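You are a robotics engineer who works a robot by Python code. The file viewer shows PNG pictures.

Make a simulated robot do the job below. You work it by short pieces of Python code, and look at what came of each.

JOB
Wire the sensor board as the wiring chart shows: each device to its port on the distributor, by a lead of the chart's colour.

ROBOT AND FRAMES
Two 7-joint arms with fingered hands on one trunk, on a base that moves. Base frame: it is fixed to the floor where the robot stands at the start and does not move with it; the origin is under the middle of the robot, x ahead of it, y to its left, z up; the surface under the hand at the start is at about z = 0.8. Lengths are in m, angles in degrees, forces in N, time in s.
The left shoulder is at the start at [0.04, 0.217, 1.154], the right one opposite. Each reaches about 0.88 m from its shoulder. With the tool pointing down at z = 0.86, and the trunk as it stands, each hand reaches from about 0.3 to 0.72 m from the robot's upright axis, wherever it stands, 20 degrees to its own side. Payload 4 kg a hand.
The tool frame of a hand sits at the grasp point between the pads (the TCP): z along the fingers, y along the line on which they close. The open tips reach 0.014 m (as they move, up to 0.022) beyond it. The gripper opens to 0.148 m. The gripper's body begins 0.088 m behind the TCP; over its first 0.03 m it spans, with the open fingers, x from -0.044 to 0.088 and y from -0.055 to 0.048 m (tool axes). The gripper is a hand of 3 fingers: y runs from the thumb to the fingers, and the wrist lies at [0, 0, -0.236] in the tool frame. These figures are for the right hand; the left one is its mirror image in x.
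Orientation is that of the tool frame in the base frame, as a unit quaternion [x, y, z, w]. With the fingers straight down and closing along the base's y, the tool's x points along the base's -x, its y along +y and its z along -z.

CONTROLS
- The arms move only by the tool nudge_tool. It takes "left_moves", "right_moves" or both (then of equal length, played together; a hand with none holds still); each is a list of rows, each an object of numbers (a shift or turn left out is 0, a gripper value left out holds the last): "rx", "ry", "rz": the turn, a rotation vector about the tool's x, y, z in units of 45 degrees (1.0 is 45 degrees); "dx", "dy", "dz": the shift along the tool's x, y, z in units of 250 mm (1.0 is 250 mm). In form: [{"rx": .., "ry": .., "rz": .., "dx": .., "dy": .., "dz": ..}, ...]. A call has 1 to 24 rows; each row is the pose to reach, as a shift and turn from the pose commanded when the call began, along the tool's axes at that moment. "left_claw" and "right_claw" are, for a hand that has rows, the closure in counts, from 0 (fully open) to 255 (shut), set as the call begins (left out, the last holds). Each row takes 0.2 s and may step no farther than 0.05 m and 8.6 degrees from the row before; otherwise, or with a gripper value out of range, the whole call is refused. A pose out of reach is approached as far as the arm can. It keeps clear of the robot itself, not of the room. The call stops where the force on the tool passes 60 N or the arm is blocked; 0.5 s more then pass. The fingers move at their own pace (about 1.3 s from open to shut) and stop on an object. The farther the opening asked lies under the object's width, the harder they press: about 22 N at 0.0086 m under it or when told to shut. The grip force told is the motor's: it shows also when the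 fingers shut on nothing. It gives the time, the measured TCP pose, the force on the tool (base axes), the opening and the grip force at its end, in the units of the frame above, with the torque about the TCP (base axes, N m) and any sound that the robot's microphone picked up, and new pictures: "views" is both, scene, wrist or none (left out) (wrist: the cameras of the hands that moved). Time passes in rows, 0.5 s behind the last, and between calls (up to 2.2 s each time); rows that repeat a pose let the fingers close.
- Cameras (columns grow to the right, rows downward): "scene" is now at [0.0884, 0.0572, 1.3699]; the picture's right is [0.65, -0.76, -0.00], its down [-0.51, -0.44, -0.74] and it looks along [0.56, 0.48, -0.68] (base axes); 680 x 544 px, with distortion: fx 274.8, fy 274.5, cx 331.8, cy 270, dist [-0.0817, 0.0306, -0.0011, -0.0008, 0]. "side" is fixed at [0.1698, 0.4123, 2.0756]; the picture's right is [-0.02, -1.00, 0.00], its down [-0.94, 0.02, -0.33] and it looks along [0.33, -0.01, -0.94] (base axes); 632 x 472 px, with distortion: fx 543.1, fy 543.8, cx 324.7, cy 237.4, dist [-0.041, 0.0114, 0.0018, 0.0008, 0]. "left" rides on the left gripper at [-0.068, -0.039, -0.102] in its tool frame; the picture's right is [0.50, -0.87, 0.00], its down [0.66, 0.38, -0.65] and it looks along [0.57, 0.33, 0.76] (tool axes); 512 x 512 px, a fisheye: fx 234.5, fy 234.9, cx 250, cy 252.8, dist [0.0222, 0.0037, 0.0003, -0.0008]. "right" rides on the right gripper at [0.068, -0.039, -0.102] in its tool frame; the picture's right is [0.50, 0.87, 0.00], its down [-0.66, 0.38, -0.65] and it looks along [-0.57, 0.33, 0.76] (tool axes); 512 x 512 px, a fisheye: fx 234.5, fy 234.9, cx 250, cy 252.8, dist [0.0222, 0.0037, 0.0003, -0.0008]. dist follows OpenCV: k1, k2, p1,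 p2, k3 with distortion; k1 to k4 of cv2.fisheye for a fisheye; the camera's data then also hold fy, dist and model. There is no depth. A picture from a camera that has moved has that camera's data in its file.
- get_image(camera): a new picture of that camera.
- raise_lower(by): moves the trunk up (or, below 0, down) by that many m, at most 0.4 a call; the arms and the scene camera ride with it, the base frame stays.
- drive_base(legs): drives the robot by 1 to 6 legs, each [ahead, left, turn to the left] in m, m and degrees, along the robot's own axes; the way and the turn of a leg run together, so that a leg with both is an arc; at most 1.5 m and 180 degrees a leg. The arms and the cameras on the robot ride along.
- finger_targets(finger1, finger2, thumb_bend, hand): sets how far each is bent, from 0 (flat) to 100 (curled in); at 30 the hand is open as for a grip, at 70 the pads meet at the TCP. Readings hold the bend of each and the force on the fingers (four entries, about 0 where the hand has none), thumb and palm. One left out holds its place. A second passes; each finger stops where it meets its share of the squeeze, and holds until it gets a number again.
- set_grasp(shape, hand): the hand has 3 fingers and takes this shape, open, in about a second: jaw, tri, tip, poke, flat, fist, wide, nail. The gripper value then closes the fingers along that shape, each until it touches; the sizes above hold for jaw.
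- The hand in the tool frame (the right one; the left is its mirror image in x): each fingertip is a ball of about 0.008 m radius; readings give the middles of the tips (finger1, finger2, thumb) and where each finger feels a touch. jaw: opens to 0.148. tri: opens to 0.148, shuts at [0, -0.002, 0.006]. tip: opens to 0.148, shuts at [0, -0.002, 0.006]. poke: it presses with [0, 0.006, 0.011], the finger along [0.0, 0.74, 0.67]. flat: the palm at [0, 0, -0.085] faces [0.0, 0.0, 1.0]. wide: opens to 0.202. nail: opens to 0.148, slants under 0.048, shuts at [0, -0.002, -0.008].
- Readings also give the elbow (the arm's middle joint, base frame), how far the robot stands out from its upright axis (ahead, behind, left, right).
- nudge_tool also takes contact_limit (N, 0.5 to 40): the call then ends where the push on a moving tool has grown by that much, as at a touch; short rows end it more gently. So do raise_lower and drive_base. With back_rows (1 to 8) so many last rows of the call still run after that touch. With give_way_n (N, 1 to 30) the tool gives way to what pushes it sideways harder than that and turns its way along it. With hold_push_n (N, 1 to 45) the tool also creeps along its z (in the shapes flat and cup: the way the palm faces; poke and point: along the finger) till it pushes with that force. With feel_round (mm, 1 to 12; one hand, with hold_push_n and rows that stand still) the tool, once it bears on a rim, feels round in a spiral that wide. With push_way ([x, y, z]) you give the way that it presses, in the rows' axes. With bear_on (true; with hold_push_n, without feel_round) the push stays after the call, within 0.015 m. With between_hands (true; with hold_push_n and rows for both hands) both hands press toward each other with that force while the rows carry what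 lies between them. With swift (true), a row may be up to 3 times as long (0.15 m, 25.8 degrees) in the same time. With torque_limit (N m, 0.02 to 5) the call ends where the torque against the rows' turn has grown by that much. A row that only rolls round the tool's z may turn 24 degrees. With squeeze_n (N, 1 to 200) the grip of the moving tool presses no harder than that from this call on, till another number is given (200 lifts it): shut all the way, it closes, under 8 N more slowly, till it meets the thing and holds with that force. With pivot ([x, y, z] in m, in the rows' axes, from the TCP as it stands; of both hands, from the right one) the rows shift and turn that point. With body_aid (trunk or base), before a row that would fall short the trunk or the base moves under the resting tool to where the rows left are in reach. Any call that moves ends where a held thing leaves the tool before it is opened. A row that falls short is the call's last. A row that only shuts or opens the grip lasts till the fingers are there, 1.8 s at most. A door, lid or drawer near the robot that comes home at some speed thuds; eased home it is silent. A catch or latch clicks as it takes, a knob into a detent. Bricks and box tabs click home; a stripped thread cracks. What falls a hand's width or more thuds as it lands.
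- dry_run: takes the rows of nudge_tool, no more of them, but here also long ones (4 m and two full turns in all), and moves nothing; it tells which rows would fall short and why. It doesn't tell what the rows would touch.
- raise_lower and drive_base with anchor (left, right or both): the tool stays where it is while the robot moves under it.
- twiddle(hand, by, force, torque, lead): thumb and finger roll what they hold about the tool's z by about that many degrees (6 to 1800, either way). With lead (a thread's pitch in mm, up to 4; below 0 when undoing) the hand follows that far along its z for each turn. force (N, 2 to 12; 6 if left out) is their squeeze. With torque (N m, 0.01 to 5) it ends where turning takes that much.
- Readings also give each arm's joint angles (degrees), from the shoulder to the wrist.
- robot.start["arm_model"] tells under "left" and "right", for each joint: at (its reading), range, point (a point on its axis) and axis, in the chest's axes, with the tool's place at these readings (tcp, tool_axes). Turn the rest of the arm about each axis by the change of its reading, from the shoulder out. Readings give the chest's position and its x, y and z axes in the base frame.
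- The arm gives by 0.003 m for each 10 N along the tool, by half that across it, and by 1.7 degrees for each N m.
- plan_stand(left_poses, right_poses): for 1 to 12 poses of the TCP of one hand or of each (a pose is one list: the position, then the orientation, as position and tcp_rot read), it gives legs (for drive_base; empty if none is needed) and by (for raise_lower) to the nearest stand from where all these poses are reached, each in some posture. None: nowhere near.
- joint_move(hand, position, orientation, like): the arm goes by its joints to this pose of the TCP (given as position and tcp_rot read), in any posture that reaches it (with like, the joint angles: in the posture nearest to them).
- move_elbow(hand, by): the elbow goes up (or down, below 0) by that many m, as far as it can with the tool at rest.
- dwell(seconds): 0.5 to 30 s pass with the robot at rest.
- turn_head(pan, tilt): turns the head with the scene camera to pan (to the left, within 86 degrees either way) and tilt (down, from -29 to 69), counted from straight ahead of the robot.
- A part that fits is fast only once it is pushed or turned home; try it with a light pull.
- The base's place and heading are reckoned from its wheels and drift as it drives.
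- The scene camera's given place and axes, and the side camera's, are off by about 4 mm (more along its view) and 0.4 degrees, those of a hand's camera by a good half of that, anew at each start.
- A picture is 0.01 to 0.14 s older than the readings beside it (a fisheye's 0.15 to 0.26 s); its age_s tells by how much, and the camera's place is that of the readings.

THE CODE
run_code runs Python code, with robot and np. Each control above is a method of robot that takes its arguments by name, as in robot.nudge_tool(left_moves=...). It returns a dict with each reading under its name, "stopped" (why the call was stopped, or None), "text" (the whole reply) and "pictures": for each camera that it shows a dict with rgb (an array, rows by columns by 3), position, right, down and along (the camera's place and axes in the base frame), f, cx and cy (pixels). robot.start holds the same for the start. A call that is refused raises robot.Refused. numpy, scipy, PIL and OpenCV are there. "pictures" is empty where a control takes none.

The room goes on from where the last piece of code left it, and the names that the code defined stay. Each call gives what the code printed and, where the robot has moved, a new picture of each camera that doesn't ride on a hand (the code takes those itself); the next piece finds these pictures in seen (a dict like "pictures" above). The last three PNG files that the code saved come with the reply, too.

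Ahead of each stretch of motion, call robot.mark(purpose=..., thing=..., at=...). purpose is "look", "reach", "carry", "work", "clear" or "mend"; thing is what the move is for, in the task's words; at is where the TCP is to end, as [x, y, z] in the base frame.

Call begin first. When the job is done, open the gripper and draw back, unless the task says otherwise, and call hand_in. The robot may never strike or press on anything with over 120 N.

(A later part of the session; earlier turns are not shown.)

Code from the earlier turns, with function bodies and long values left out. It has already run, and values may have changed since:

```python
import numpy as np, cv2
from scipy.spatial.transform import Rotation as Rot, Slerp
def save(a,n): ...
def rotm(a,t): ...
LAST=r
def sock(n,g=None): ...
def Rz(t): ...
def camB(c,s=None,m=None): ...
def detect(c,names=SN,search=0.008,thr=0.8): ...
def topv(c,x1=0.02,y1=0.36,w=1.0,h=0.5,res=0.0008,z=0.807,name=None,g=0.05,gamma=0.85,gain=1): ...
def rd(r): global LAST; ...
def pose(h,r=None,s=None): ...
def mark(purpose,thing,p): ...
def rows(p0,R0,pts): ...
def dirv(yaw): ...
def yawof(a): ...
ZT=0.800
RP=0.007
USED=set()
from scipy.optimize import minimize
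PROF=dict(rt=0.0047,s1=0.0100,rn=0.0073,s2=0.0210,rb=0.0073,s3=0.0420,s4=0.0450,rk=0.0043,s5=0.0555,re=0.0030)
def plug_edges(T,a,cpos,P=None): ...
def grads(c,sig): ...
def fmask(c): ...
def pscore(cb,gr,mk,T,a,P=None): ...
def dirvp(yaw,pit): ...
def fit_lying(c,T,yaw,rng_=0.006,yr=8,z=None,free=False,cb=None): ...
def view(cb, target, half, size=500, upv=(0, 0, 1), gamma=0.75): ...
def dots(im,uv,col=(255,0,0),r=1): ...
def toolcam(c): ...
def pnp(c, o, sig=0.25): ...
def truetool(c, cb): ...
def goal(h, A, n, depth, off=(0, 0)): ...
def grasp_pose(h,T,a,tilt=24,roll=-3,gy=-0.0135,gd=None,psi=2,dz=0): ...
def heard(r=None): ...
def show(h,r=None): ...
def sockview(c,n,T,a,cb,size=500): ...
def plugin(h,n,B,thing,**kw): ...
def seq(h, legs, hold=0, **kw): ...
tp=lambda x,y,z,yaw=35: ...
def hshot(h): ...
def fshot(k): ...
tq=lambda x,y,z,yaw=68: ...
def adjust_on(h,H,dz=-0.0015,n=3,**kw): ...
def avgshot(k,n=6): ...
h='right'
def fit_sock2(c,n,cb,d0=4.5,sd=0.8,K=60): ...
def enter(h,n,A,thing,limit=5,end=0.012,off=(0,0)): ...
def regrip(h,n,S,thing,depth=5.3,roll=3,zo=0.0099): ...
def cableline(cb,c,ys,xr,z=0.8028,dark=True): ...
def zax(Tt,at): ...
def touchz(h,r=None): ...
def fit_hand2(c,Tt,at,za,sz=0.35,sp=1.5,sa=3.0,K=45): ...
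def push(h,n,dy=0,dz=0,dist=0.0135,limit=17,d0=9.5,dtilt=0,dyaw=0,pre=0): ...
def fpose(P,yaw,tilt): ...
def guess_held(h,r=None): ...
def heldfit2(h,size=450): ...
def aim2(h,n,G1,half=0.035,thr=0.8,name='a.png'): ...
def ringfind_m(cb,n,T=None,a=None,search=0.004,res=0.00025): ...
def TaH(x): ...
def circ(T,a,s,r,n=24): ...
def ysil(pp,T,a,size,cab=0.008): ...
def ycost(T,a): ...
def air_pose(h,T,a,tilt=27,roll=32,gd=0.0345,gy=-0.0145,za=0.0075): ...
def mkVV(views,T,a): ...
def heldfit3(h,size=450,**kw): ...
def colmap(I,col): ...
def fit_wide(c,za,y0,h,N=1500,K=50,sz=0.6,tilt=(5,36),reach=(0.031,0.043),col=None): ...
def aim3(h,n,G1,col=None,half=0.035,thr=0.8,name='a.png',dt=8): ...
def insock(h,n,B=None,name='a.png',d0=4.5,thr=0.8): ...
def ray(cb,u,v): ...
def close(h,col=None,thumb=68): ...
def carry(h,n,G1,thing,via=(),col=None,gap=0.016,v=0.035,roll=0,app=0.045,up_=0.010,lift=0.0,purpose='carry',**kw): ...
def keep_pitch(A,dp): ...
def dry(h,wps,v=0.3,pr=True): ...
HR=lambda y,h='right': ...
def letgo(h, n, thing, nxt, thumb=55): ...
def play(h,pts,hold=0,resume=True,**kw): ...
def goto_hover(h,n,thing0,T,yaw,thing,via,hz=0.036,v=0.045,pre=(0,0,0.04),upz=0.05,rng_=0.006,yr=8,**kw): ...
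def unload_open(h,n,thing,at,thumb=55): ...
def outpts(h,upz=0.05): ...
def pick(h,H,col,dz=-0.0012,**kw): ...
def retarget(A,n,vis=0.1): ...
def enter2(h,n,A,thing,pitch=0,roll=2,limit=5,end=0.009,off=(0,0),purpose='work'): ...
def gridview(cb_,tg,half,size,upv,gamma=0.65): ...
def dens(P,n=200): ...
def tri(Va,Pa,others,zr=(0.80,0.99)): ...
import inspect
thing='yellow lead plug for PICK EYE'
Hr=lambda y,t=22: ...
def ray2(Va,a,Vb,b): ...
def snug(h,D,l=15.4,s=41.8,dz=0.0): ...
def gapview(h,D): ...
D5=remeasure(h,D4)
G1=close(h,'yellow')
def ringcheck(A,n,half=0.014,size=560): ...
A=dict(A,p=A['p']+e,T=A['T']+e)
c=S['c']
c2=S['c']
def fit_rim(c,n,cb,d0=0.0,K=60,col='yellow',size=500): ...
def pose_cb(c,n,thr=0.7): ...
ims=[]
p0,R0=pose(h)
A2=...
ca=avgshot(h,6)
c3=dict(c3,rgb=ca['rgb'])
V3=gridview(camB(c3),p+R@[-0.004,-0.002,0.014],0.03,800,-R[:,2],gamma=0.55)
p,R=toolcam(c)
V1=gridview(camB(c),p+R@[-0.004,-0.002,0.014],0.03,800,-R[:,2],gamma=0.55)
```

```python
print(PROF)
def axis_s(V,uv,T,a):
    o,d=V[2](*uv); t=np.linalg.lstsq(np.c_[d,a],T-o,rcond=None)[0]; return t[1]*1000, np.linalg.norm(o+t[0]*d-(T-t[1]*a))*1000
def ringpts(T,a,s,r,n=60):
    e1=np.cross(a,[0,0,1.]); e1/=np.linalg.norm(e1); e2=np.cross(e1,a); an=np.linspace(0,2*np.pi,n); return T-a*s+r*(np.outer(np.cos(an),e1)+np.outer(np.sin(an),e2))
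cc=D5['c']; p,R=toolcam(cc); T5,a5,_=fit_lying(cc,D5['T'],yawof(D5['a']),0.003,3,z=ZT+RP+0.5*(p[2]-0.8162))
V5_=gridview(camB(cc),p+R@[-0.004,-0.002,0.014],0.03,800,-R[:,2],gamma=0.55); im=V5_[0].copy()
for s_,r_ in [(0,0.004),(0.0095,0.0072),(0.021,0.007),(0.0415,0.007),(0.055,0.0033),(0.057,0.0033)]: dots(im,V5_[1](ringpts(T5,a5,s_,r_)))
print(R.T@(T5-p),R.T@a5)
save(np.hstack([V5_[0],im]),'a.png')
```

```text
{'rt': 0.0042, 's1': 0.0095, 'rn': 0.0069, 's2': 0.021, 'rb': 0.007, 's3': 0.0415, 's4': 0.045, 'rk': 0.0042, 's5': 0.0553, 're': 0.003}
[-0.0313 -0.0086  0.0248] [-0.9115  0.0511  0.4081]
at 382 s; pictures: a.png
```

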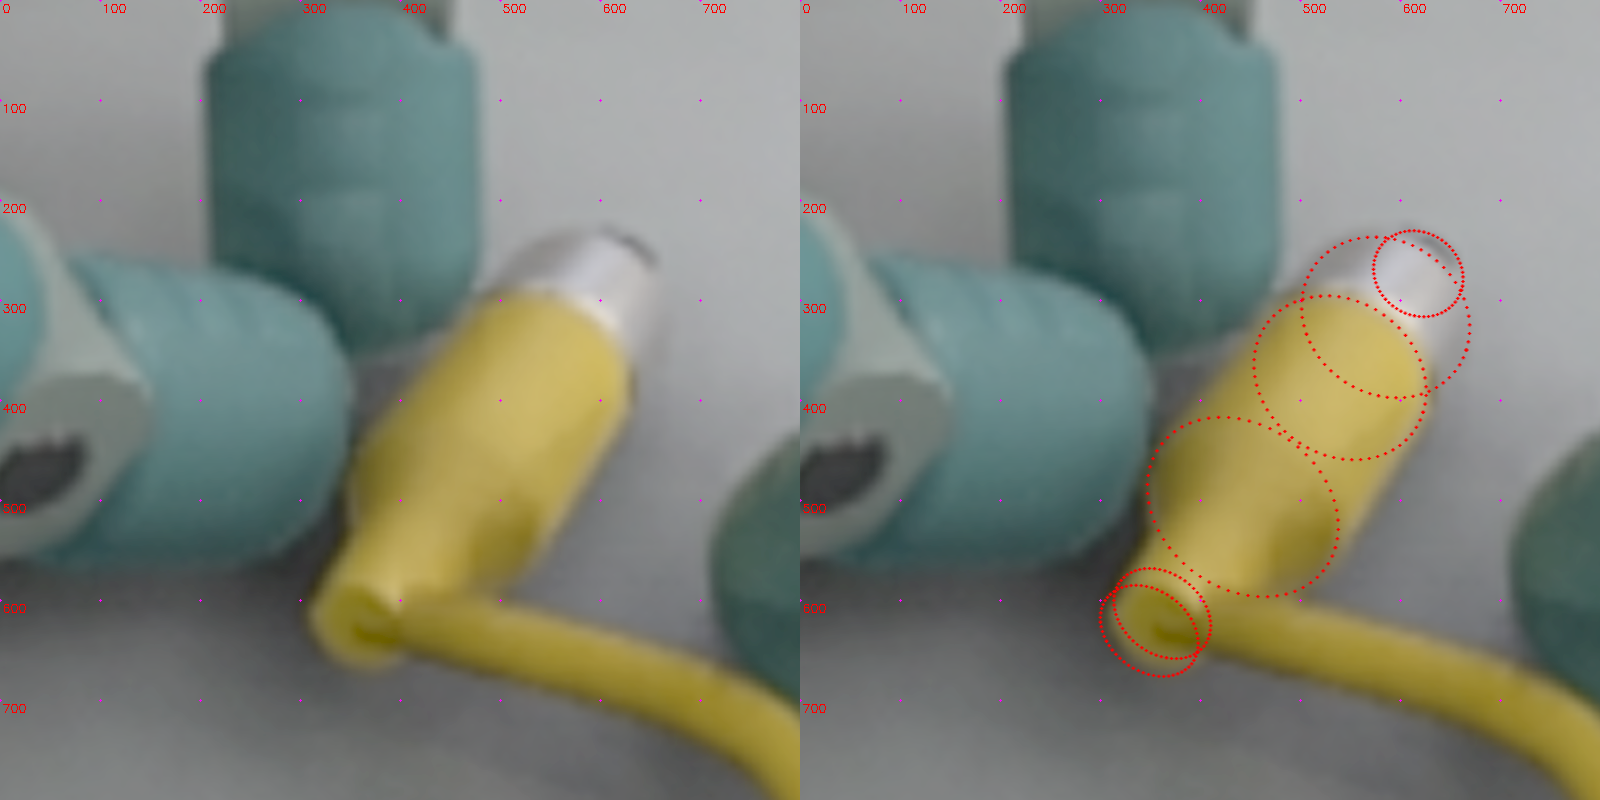

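```python
from scipy.optimize import least_squares
def silpts(T,a,o,s0,s1,r,n=30):
    X=T-np.outer(np.linspace(s0,s1,n),a); v=o-X; v-=np.outer(v@a,a); dd=np.linalg.norm(v,axis=1,keepdims=True); v/=dd; w=np.cross(a,v); k=r/dd
    return [X+r*(k*v+sg*np.sqrt(1-k*k)*w) for sg in (1,-1)]
def segd(P,Q):
    A_,B_=Q[:-1][None],Q[1:][None]; P=np.array(P,float)[:,None]; t=np.clip(((P-A_)*(B_-A_)).sum(2)/((B_-A_)**2).sum(2),0,1); return np.linalg.norm(P-A_-t[...,None]*(B_-A_),axis=2).min(1)
RINGS=dict(boot=(0.056,0.0031),bound=(0.021,0.007),nut=(0.0095,0.0071),sh=(0.0415,0.007),nose=(0.0005,0.004))
def landfit(c,V,L,za,x0=(33,-2,11.5,22,0),sz=0.5,h='right'):
    p,R=toolcam(c); o=camB(c)['position']; sx=1 if h=='right' else -1
    def Ta(x):
        t,w=np.radians(x[3]),np.radians(x[4]); a=np.array([-np.cos(t)*np.cos(w)*sx,np.sin(w),np.sin(t)*np.cos(w)]); return np.array([0,x[1],x[2]])*0.001+a*x[0]*0.001,a
    def curves(x):
        Tt,at=Ta(x); T,a=p+R@Tt,R@at; C={k:[V[1](ringpts(T,a,*v))] for k,v in RINGS.items()}; C['sil']=[V[1](q) for q in silpts(T,a,o,0.0095,0.0415,0.007)]; return C
    def res(x):
        C=curves(x); return np.r_[np.concatenate([np.min([segd(P,q) for q in C[k]],0) for k,P in L.items()])/4,(x[2]-za*1000)/sz]
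    r_=np.random.default_rng(0); best=min((least_squares(res,np.array(x0)+r_.normal(size=5)*[2,0.7,0.3,2,2]) for i in range(8)),key=lambda s:s.cost)
    im=V[0].copy()
    for k,qs in curves(best.x).items():
        for q in qs: dots(im,q)
    for P in L.values(): dots(im,np.array(P,float),(0,0,255),3)
    Tt,at=Ta(best.x); print('s0,y,za,tilt,yaw',np.round(best.x,1),'cost %.1f'%best.cost,'sd',np.round(np.sqrt(np.diag(np.linalg.inv(best.jac.T@best.jac))),1),'Tt',np.round(Tt*1000,1),'reach %.1f'%(Tt@at*1000))
    return Tt,at,im
L1=dict(boot=[(158,560),(163,585),(178,606),(200,620)],bound=[(428,258),(447,252),(475,263),(500,278)],nut=[(490,203),(520,198),(550,208),(575,232)],sil=[(350,320),(400,283),(425,255)],sh=[(330,560),(365,556),(395,537),(412,505)])
L3=dict(boot=[(120,597),(125,622),(140,642),(165,657)],bound=[(408,293),(425,290),(440,297)],sil=[(270,383),(330,347),(380,314),(425,280),(460,256)],sh=[(290,598),(330,597),(365,580),(395,545)])
ims=[]
for cc,V,L,za in ((c,V1,L1,0.0117),(c3,V3,L3,0.0115)):
    cb=pose_cb(cc,'D3'); p,R=truetool(cc,cb)
    for sz in (3,0.5):
        Tt,at,im=landfit(cc,V,L,za,sz=sz); print('  tip-socket',np.round((p+R@Tt-sock('D3'))*1000,1),'yaw %.1f pitch %.1f'%(yawof(R@at),np.degrees(np.arcsin((R@at)[2]))))
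    ims.append(im)
print('c2:'); cb=pose_cb(c2,'D3'); p,R=truetool(c2,cb); print('  tip-socket',np.round((p+R@Tt-sock('D3'))*1000,1))
save(np.hstack(ims),'a.png')
```

```text
['X1', 'D2', 'D5'] rms 0.20 [-0.0368  0.1327  0.978 ]
s0,y,za,tilt,yaw [32.5 -3.1  9.7 20.2 -3.7] cost 5.4 sd [0.9 0.5 1.1 1.1 0.6] Tt [-30.4  -5.1  20.9] reach 36.0
  tip-socket [-0.2 -4.2  2.2] yaw -3.0 pitch 6.7
s0,y,za,tilt,yaw [33.8 -2.3 11.4 18.6 -4.1] cost 6.7 sd [0.4 0.2 0.5 0.6 0.5] Tt [-32.   -4.7  22.2] reach 37.6
  tip-socket [ 1.7 -3.7  1.8] yaw -3.4 pitch 8.3
['X1', 'D2', 'D5'] rms 0.18 [-0.038   0.1352  0.9819]
s0,y,za,tilt,yaw [25.2 -5.4  7.5 25.2 -3.9] cost 5.7 sd [1.  0.5 0.9 1.3 0.8] Tt [-22.8  -7.1  18.2] reach 28.8
  tip-socket [-9.7 -3.7  3.7] yaw -3.3 pitch -1.4
s0,y,za,tilt,yaw [28.2 -3.7 10.7 22.  -4.7] cost 12.5 sd [0.5 0.3 0.5 1.1 0.7] Tt [-26.   -6.   21.2] reach 32.5
  tip-socket [-5.6 -2.6  2.2] yaw -4.0 pitch 1.8
c2:
['X1', 'D2', 'D5'] rms 0.15 [-0.0319  0.1349  0.9802]
  tip-socket [ 0.3 -3.1 -0. ]
at 382 s; pictures: a.png
```

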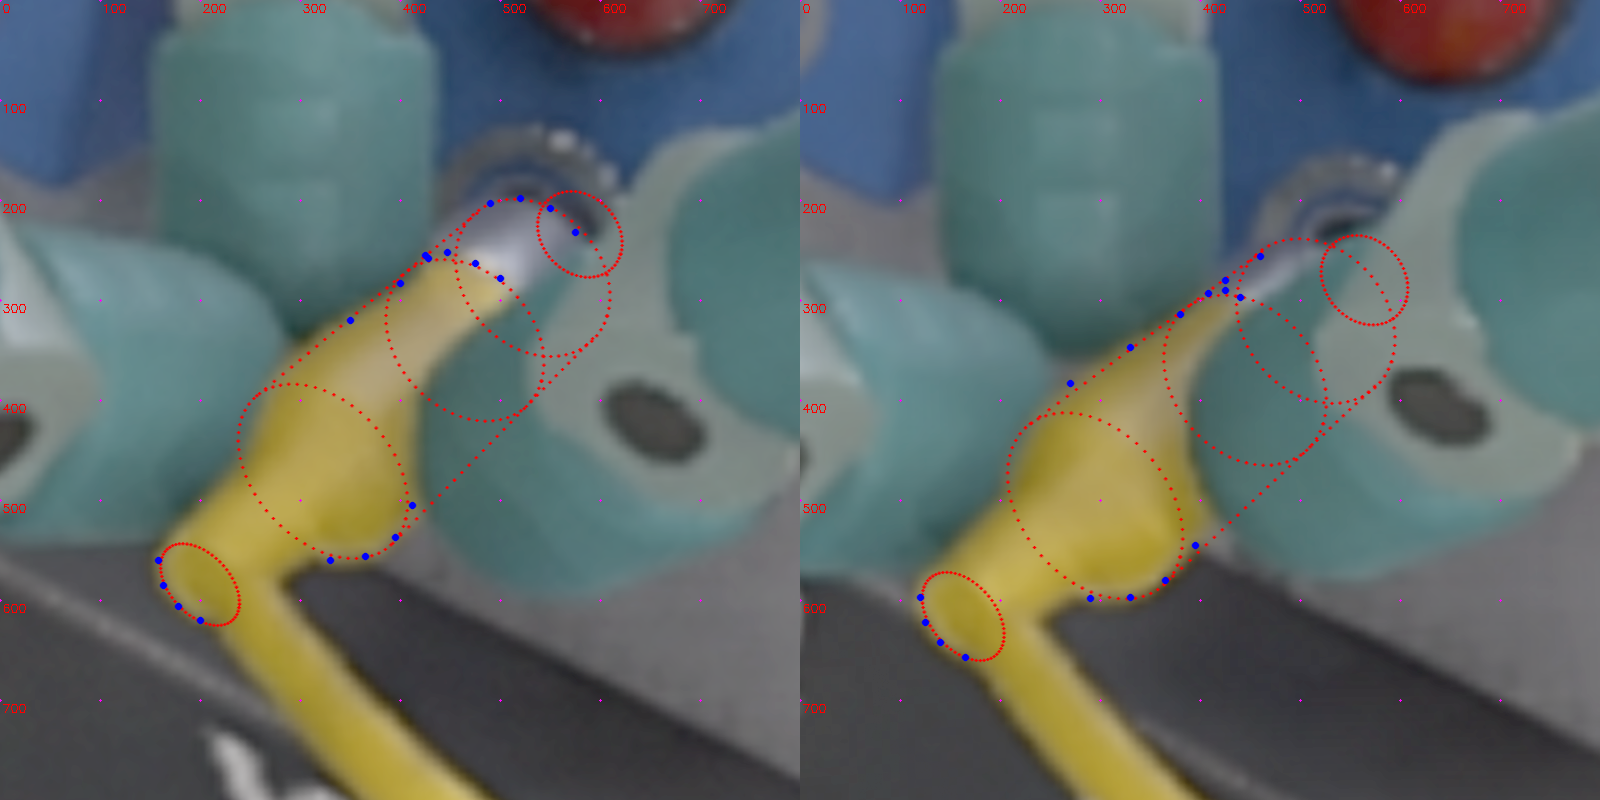

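```python
cb=pose_cb(c3,'D3'); p,R=truetool(c3,cb)
A3=dict(c=c3,cb=cb,Tt=Tt,at=at,p=p,R=R,T=p+R@Tt,a=R@at)
g=goal(h,keep_pitch(A3,1.5),'D3',-0.0035); p0,R0=pose(h); print(g[0]-p0,np.degrees(np.arcsin(g[1][0,2])))
mid=(0.5*(p0+g[0]),R0@Rot.from_rotvec(0.5*Rot.from_matrix(R0.T@g[1]).as_rotvec()).as_matrix())
mark('mend',thing,g[0]); rd(robot.nudge_tool(right_moves=rows(p0,R0,[mid,g,g]))); show(h)
def recheck(h,n,A,thr=0.7,name='a.png'):
    c=hshot(h); c=dict(c,rgb=avgshot(h,4)['rgb']); cb=pose_cb(c,n,thr); p,R=truetool(c,cb); T,a=p+R@A['Tt'],R@A['at']
    print('tip-socket',np.round((T-sock(n))*1000,1),'yaw %.1f pitch %.1f'%(yawof(a),np.degrees(np.arcsin(a[2]))),'read',pose(h)[0],LAST.get(h+'_touch'))
    V=gridview(cb,p+R@[-0.004*(1 if h=='right' else -1),-0.002,0.014],0.03,800,-R[:,2],gamma=0.55); im=V[0].copy(); an=np.linspace(0,6.28,40)
    for v in RINGS.values(): dots(im,V[1](ringpts(T,a,*v)))
    for r_ in (0.010,0.0042): dots(im,V[1](sock(n)+r_*np.c_[0*an,np.cos(an),np.sin(an)]),(0,255,0))
    save(np.hstack([V[0],im]),name); return dict(A,c=c,cb=cb,p=p,R=R,T=T,a=a)
A4=recheck(h,'D3',A3)
```

```text
['X1', 'D2', 'D5'] rms 0.18 [-0.038   0.1352  0.9819]
[ 0.0018  0.0003 -0.002 ] 23.607144214495072
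t 382.7 stop: - p [-0.0361  0.1333  0.98  ] F [-0.5 -0.5 -0.1] q [96, 9, -91, 63, -132, 95, 113] | grip 20.5 [66.0, 69.0, 67.0] [10.7, 10.3, 0.0, 0.1, 20.5, 0.1] []
['X1', 'D2', 'D5'] rms 0.17 [-0.0369  0.1337  0.9804]
tip-socket [-4.3 -2.   0.3] yaw -0.4 pitch 1.3 read [-0.0361  0.1333  0.98  ] [[0.0086, 0.0059, 0.0074], [-0.0063, 0.0047, 0.0145], [0.001, -0.0084, 0.0068]]
at 383 s; pictures: scene, side, a.png
```

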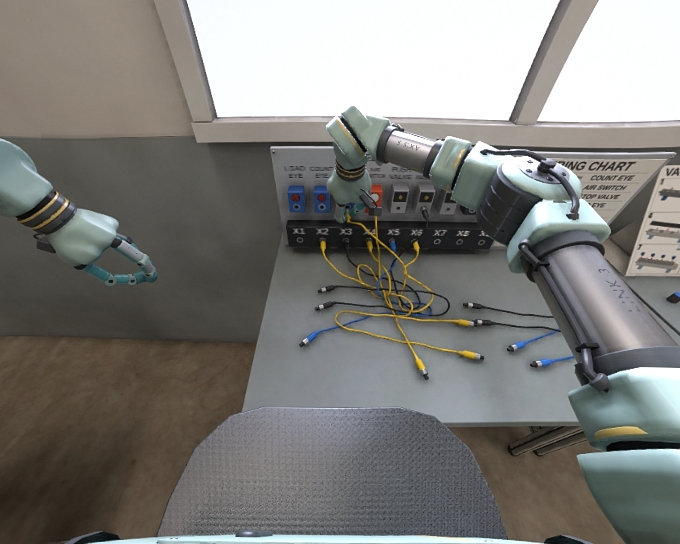

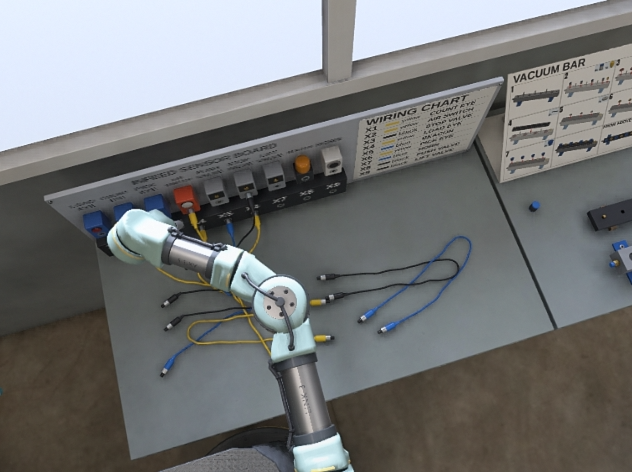

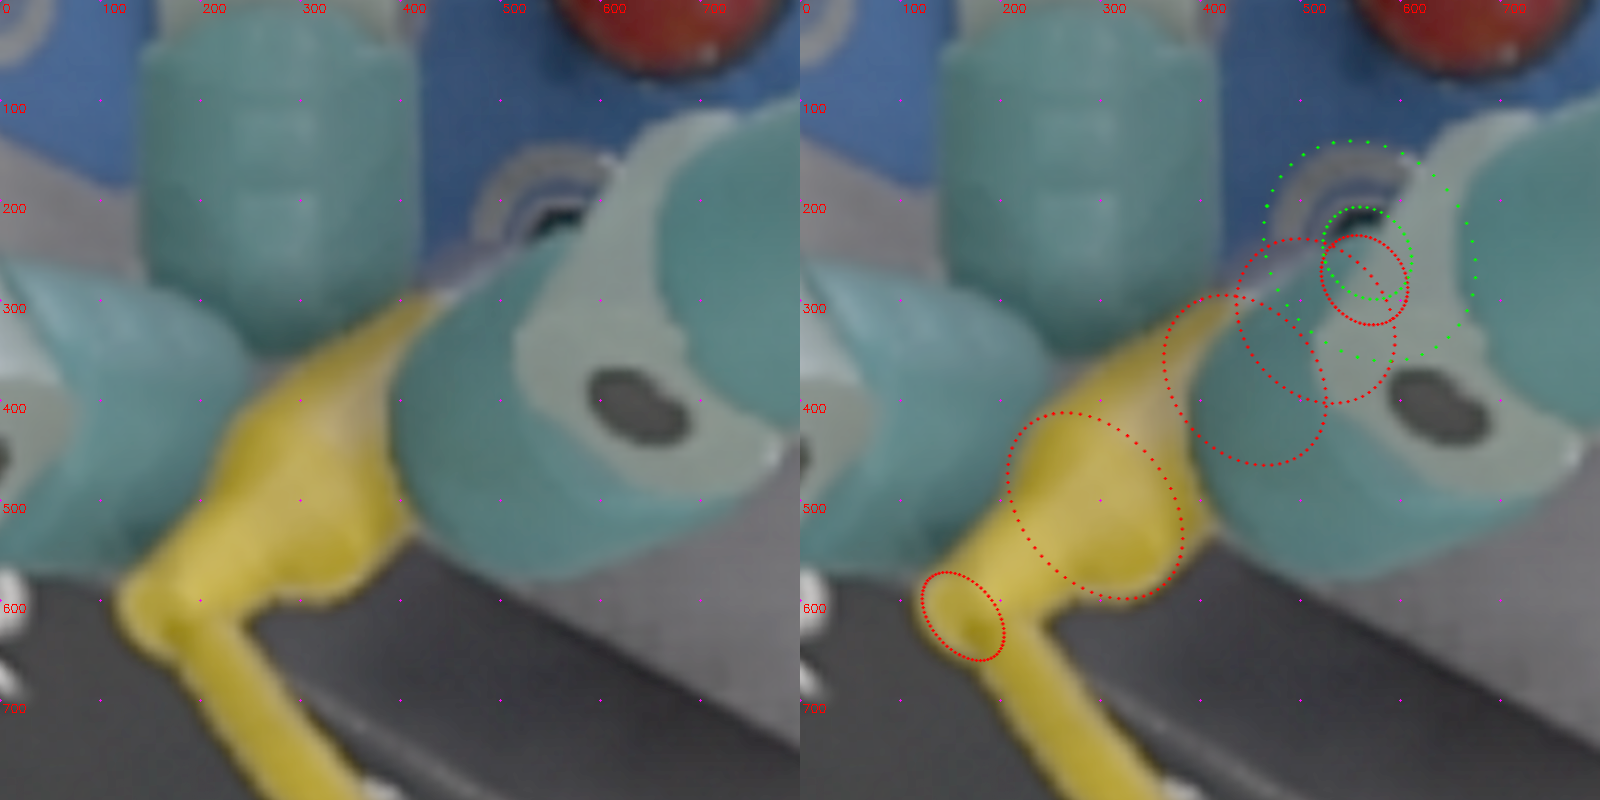

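```python
p0,R0=pose(h); g=(p0+[0.001,0.0017,-0.0003],R0)
rd(robot.nudge_tool(right_moves=rows(p0,R0,[g]))); show(h)
A5=recheck(h,'D3',A3)
```

```text
t 383.5 stop: - p [-0.0367  0.1352  0.9793] F [-0.2 -0.6  0.3] q [96, 8, -91, 62, -132, 95, 113] | grip 20.9 [66.0, 69.0, 67.0] [10.6, 10.4, 0.0, 0.0, 20.4, 0.0] []
['X1', 'D2', 'D5'] rms 0.24 [-0.0364  0.1355  0.9798]
tip-socket [-3.8 -0.1 -0.3] yaw -0.3 pitch 1.2 read [-0.0367  0.1352  0.9793] [[0.0096, 0.0052, 0.0081], [-0.0059, 0.0048, 0.0135], [0.0013, -0.0074, 0.0078]]
at 384 s; pictures: scene, side, a.png
```

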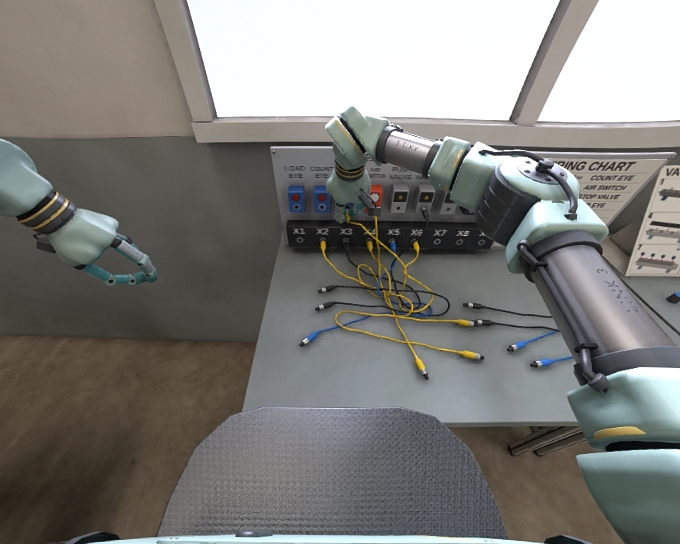

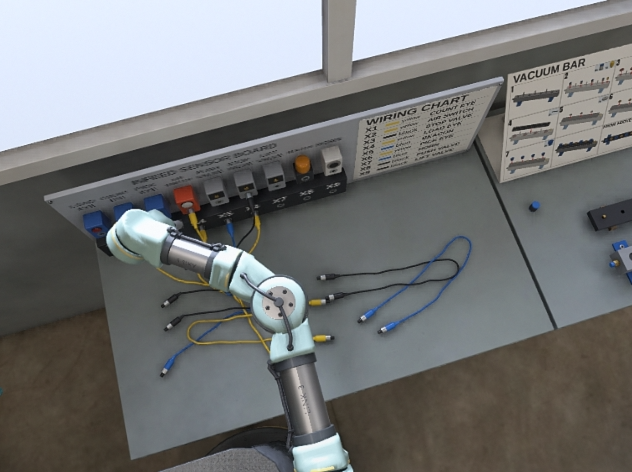

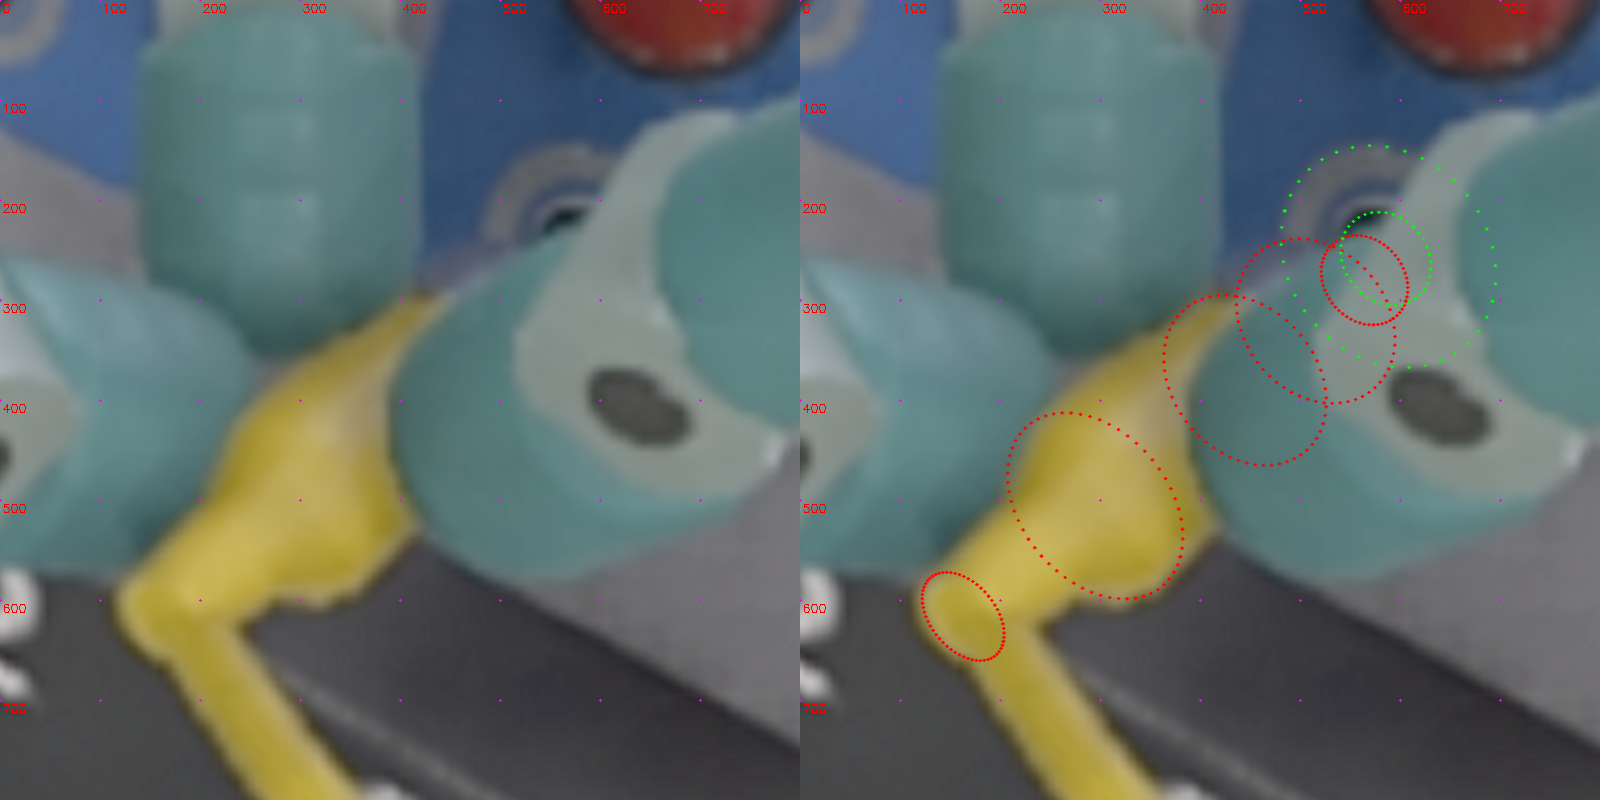

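```python
def slide_in(h,n,A,thing,end=0.009,limit=5,purpose='work'):
    p0,R0=pose(h); e=A['T']-sock(n); ds=np.arange(e[0]+0.0012,end+1e-4,0.0012); 
    pts=[(p0+[d-e[0],-e[1],-e[2]],R0) for d in ds]; mark(purpose,thing,pts[-1][0])
    rd(robot.nudge_tool(**{h+'_moves':rows(p0,R0,pts)},contact_limit=limit)); show(h); print(LAST['stopped'])
    return recheck(h,n,A)
A6=slide_in(h,'D3',A5,thing)
```

```text
t 385.8 stop: stopped in row 8 (right hand): the force on the tool changed by as much as  p [-0.0295  0.1351  0.9801] F [-0.6 -1.4  0.8] q [96, 8, -91, 60, -132, 94, 112] | grip 21.5 [66.0, 69.0, 67.0] [10.0, 10.5, 0.1, 0.0, 21.7, 0.0] []
stopped in row 8 (right hand): the force on the tool changed by as much as was asked; the commanded pose now lies on the row's line, as far along as the tool got
['X1', 'D2', 'D5'] rms 0.23 [-0.0299  0.1349  0.9803]
tip-socket [ 2.8 -0.7  0.3] yaw -0.4 pitch 1.3 read [-0.0295  0.1351  0.9801] [[0.0089, 0.0055, 0.0091], [-0.0059, 0.0038, 0.0141], [0.0005, -0.008, 0.0085]]
at 386 s; pictures: scene, side, a.png
```

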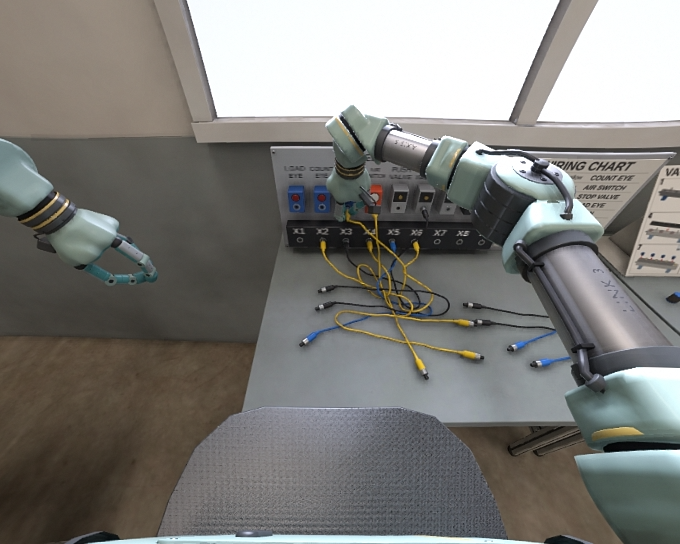

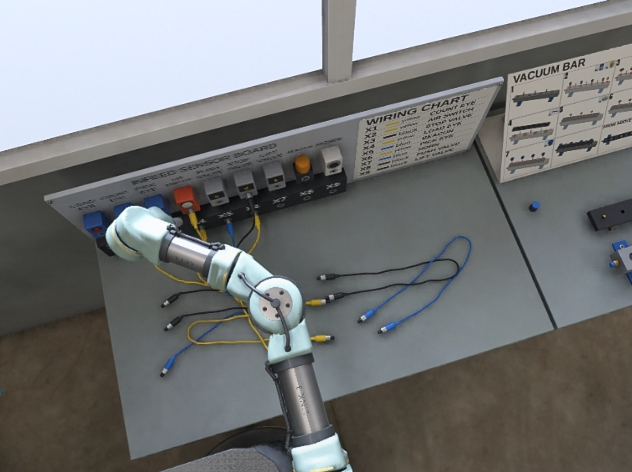

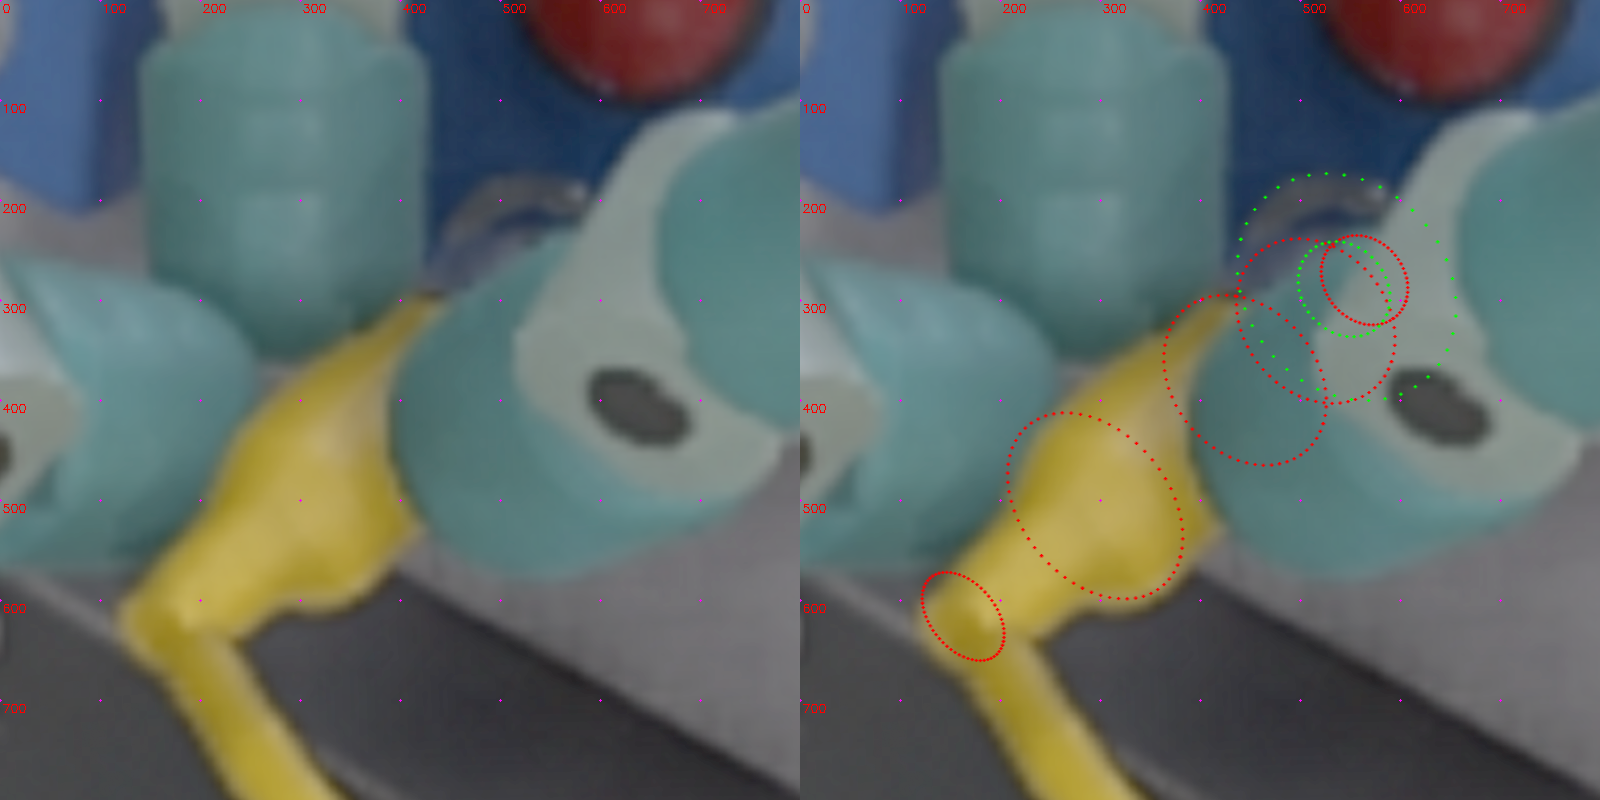

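```python
def push2(h,n,A,dy=0,dz=0,dist=0.0135,limit=21,dtilt=0,dyaw=0,pre=1,step=0.0015):
    p0,R0=pose(h); cg=np.array([0,-0.004,0.009]); pts=[]
    for i,d in enumerate([0.0003*(k+1) for k in range(pre)]+list(np.arange(step,dist+1e-4,step))):
        f=min(1,(i+1)/max(2,pre+1)); R=Rz(np.radians(dyaw*f))@rotm(np.array([0,-1.,0]),np.radians(dtilt*f))@R0
        pts.append((p0+R0@cg-R@cg+np.array([d,dy*f,dz*f]),R))
    rd(robot.nudge_tool(**{h+'_moves':rows(p0,R0,pts)},contact_limit=limit)); show(h); sn=heard(); print(LAST['stopped'],LAST[h+'_fingertips'])
    S=recheck(h,n,A); S['snap']=sn; return S
mark('work',thing,pose(h)[0]+[0.007,0,0])
S=push2(h,'D3',A6,dy=-0.0003,dz=0.0012,dtilt=1.0,dist=0.0135,limit=20); print(S['snap'])
```

```text
t 388.2 stop: - p [-0.0214  0.1359  0.9831] F [-10.8  -2.9   3.9] q [96, 6, -91, 56, -132, 93, 110] | grip 18.0 [67.0, 70.0, 67.0] [9.0, 9.3, 0.0, 0.0, 19.5, 0.1] ['heard: snap']
None [[0.0088, 0.0091, 0.0074], [-0.0056, 0.0071, 0.005], [0.0004, -0.0119, 0.005]]
['X1', 'D5'] rms 0.16 [-0.0225  0.1365  0.9834]
tip-socket [10.2  0.7  3.8] yaw -0.6 pitch 2.1 read [-0.0214  0.1359  0.9831] [[0.009, 0.0038, 0.0093], [-0.0047, 0.003, 0.0137], [0.0018, -0.0085, 0.0085]]
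['heard: snap']
at 388 s; pictures: scene, side, a.png
```

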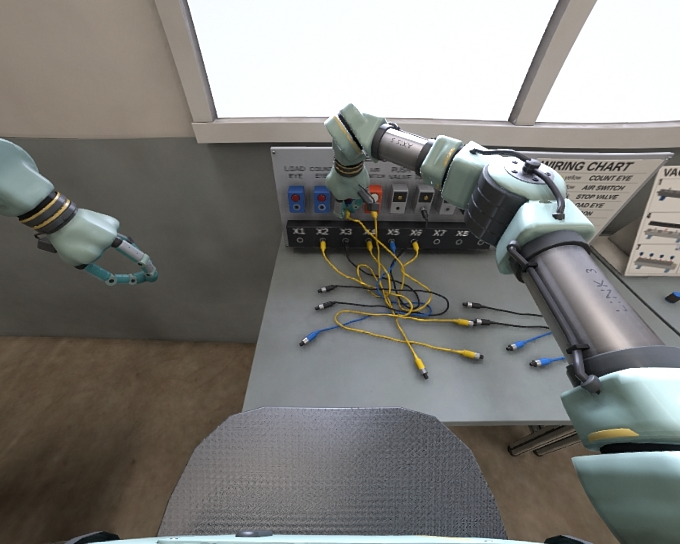

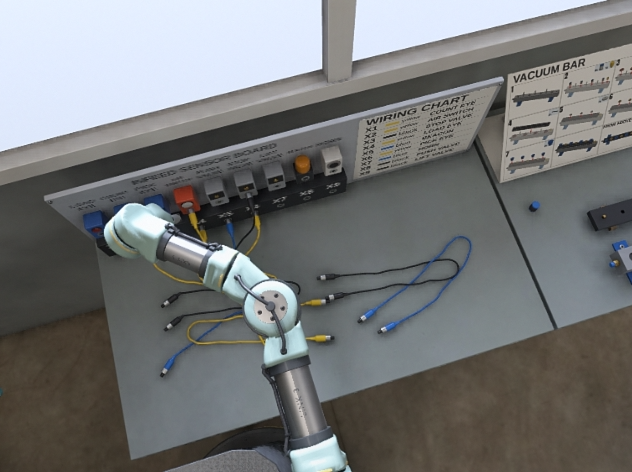

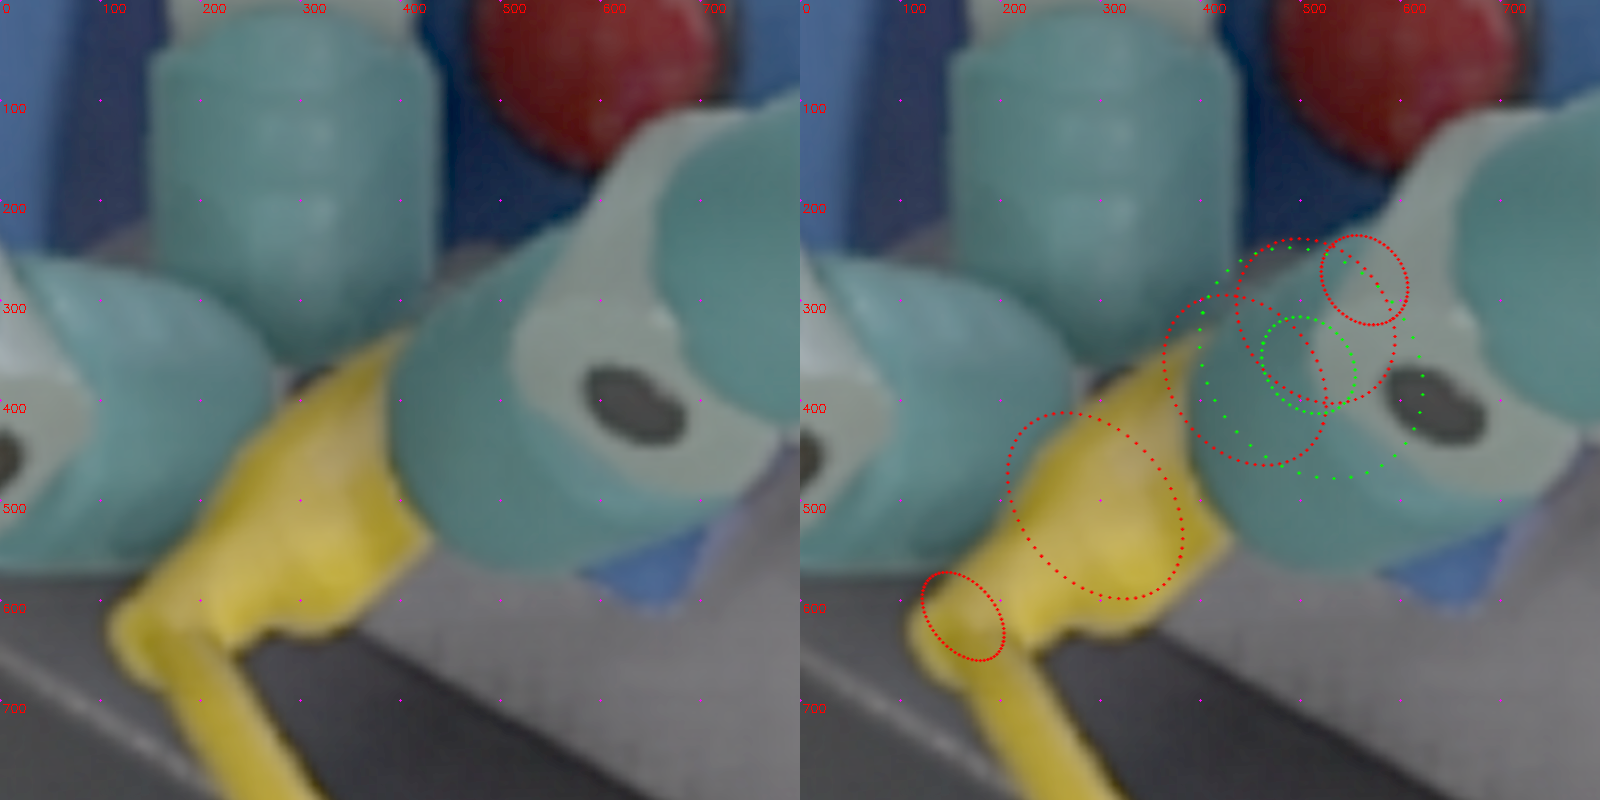

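```python
cs=avgshot('scene',8); ch=avgshot(h,4)
save(topv(cs,0.02,0.33,0.62,0.44,0.0006,g=0.05),'a.png')
im,pp=view(camB(cs),np.array([-0.15,0.02,0.84]),0.2,1000); save(im,'b.png')
save(topv(ch,0.02,0.33,0.55,0.30,0.0005,g=0.05),'c.png')
```

```text
at 388 s; pictures: a.png, b.png, c.png
```

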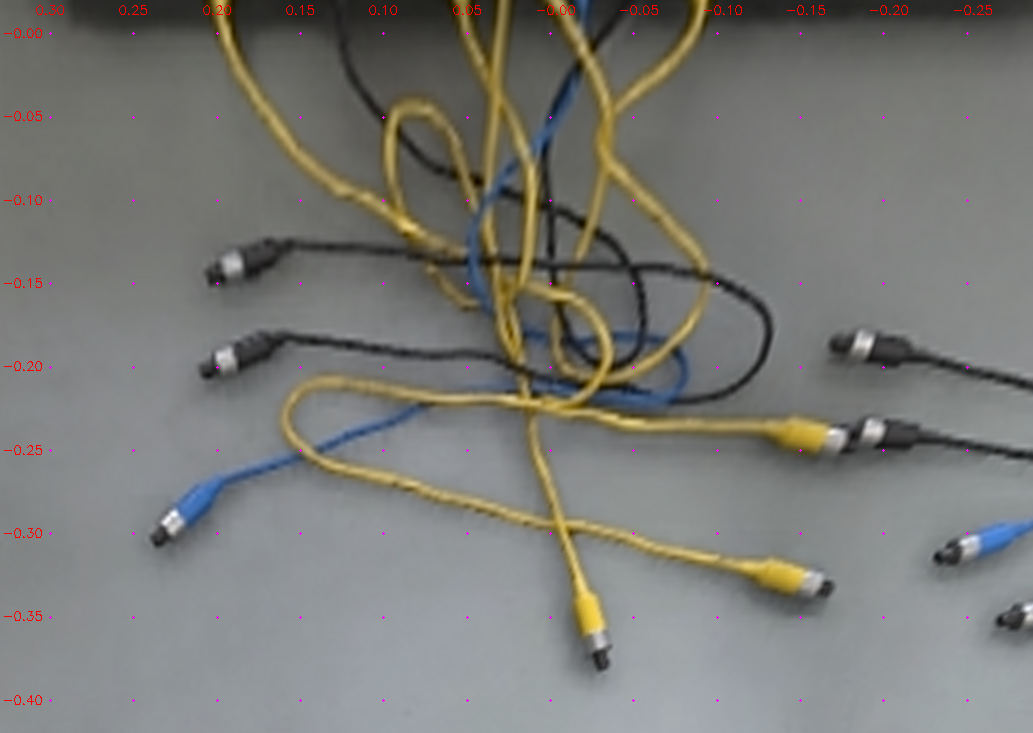

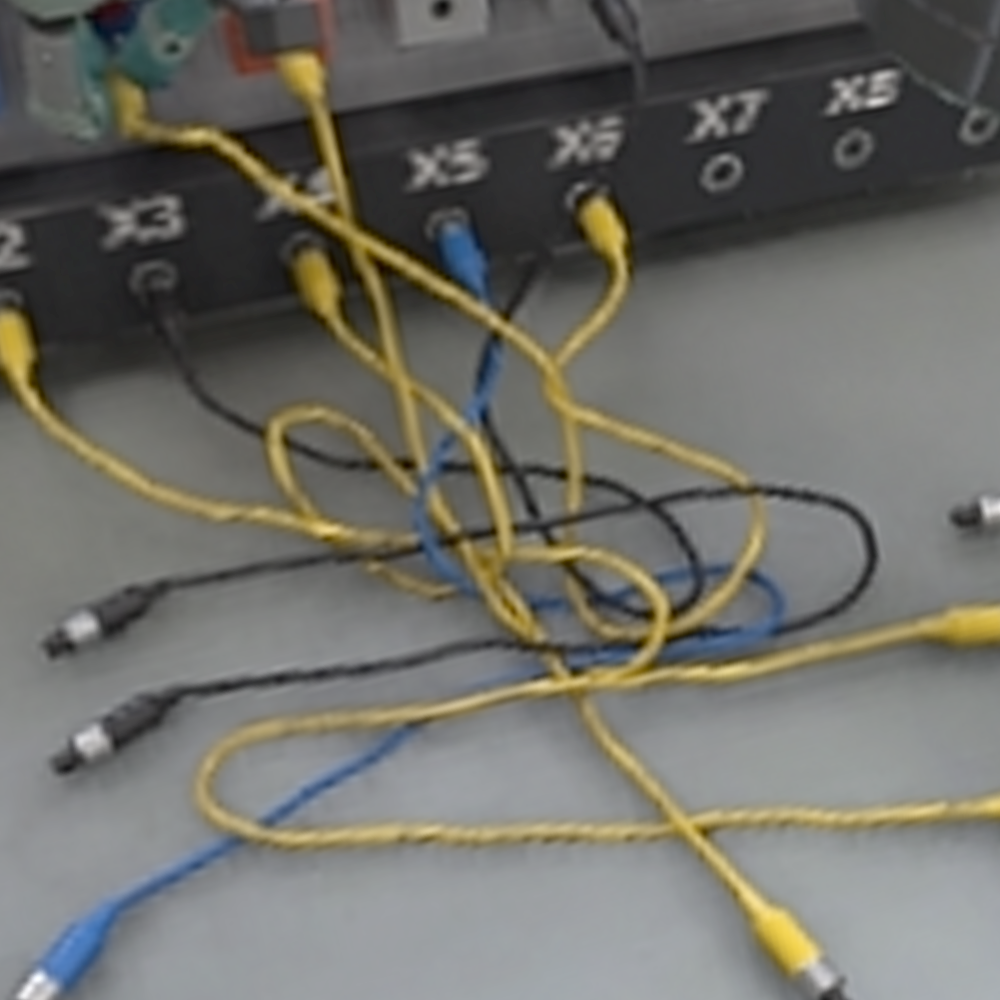

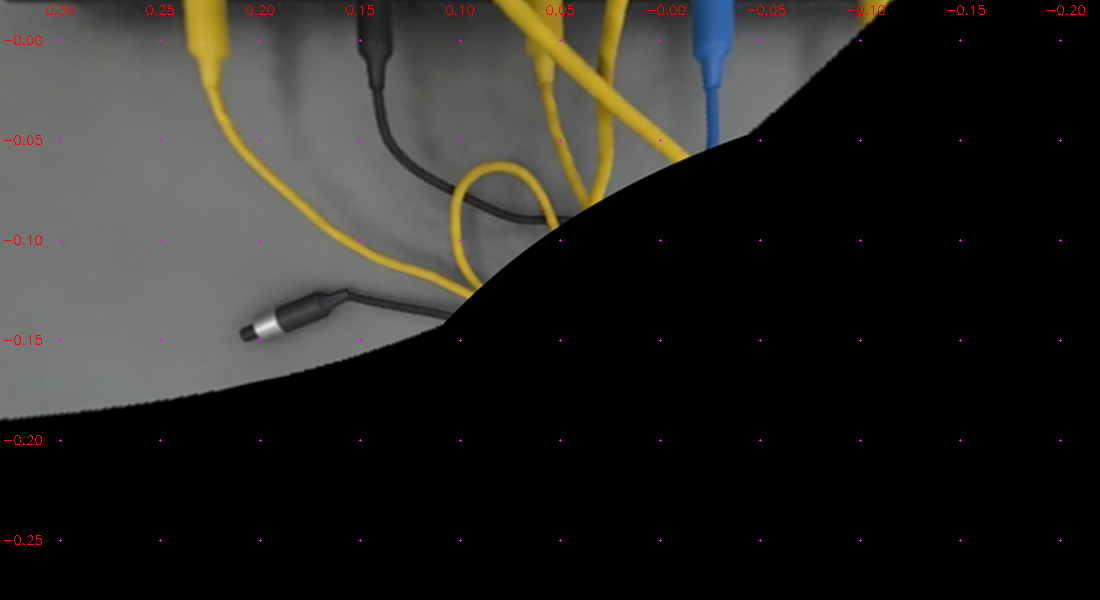

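```python
thing0=thing; thing='black lead plug for PUSH VALVE'; KW=dict(psi=6,gd=0.0345,gy=-0.014)
T=np.array([-0.147,0.208,0.807]); pg,R=grasp_pose(h,T,dirv(111),**KW); print(pg)
H=goto_hover(h,'D3',thing0,T,111,thing,via=[((-0.125,0.145,0.99),30)],pre=(-0.028,0,0.04),upz=0.035,**KW)
```

```text
[-0.1475  0.1698  0.8174]
t 389.0 stop: - p [-0.0245  0.1381  0.9843] F [-4.6 -2.1  6.1] q [96, 6, -91, 58, -133, 93, 112] | grip 8.5 [69.0, 70.0, 68.0] [5.5, 0.0, 0.1, 0.0, 10.6, 0.1] []
t 390.5 stop: - p [-0.0237  0.1382  0.9795] F [-0.9  0.9  2.6] q [96, 7, -91, 58, -133, 93, 112] | grip 0.1 [69.0, 70.0, 54.0] [0.1, 0.1, 0.1, 0.0, 0.0, 0.1] []
t 395.3 stop: - p [-0.1458  0.1703  0.8544] F [0.  0.8 0.5] q [83, 15, -91, 65, -99, 84, 7] | grip 0.0 [69.0, 70.0, 55.0] [0.1, 0.0, 0.0, 0.0, 0.1, 0.0] []
plug [-0.1494  0.2091  0.8071] yaw 110.5 pitch 0.0 s 2.53 []
at 395 s; pictures: scene, side, a.png
```

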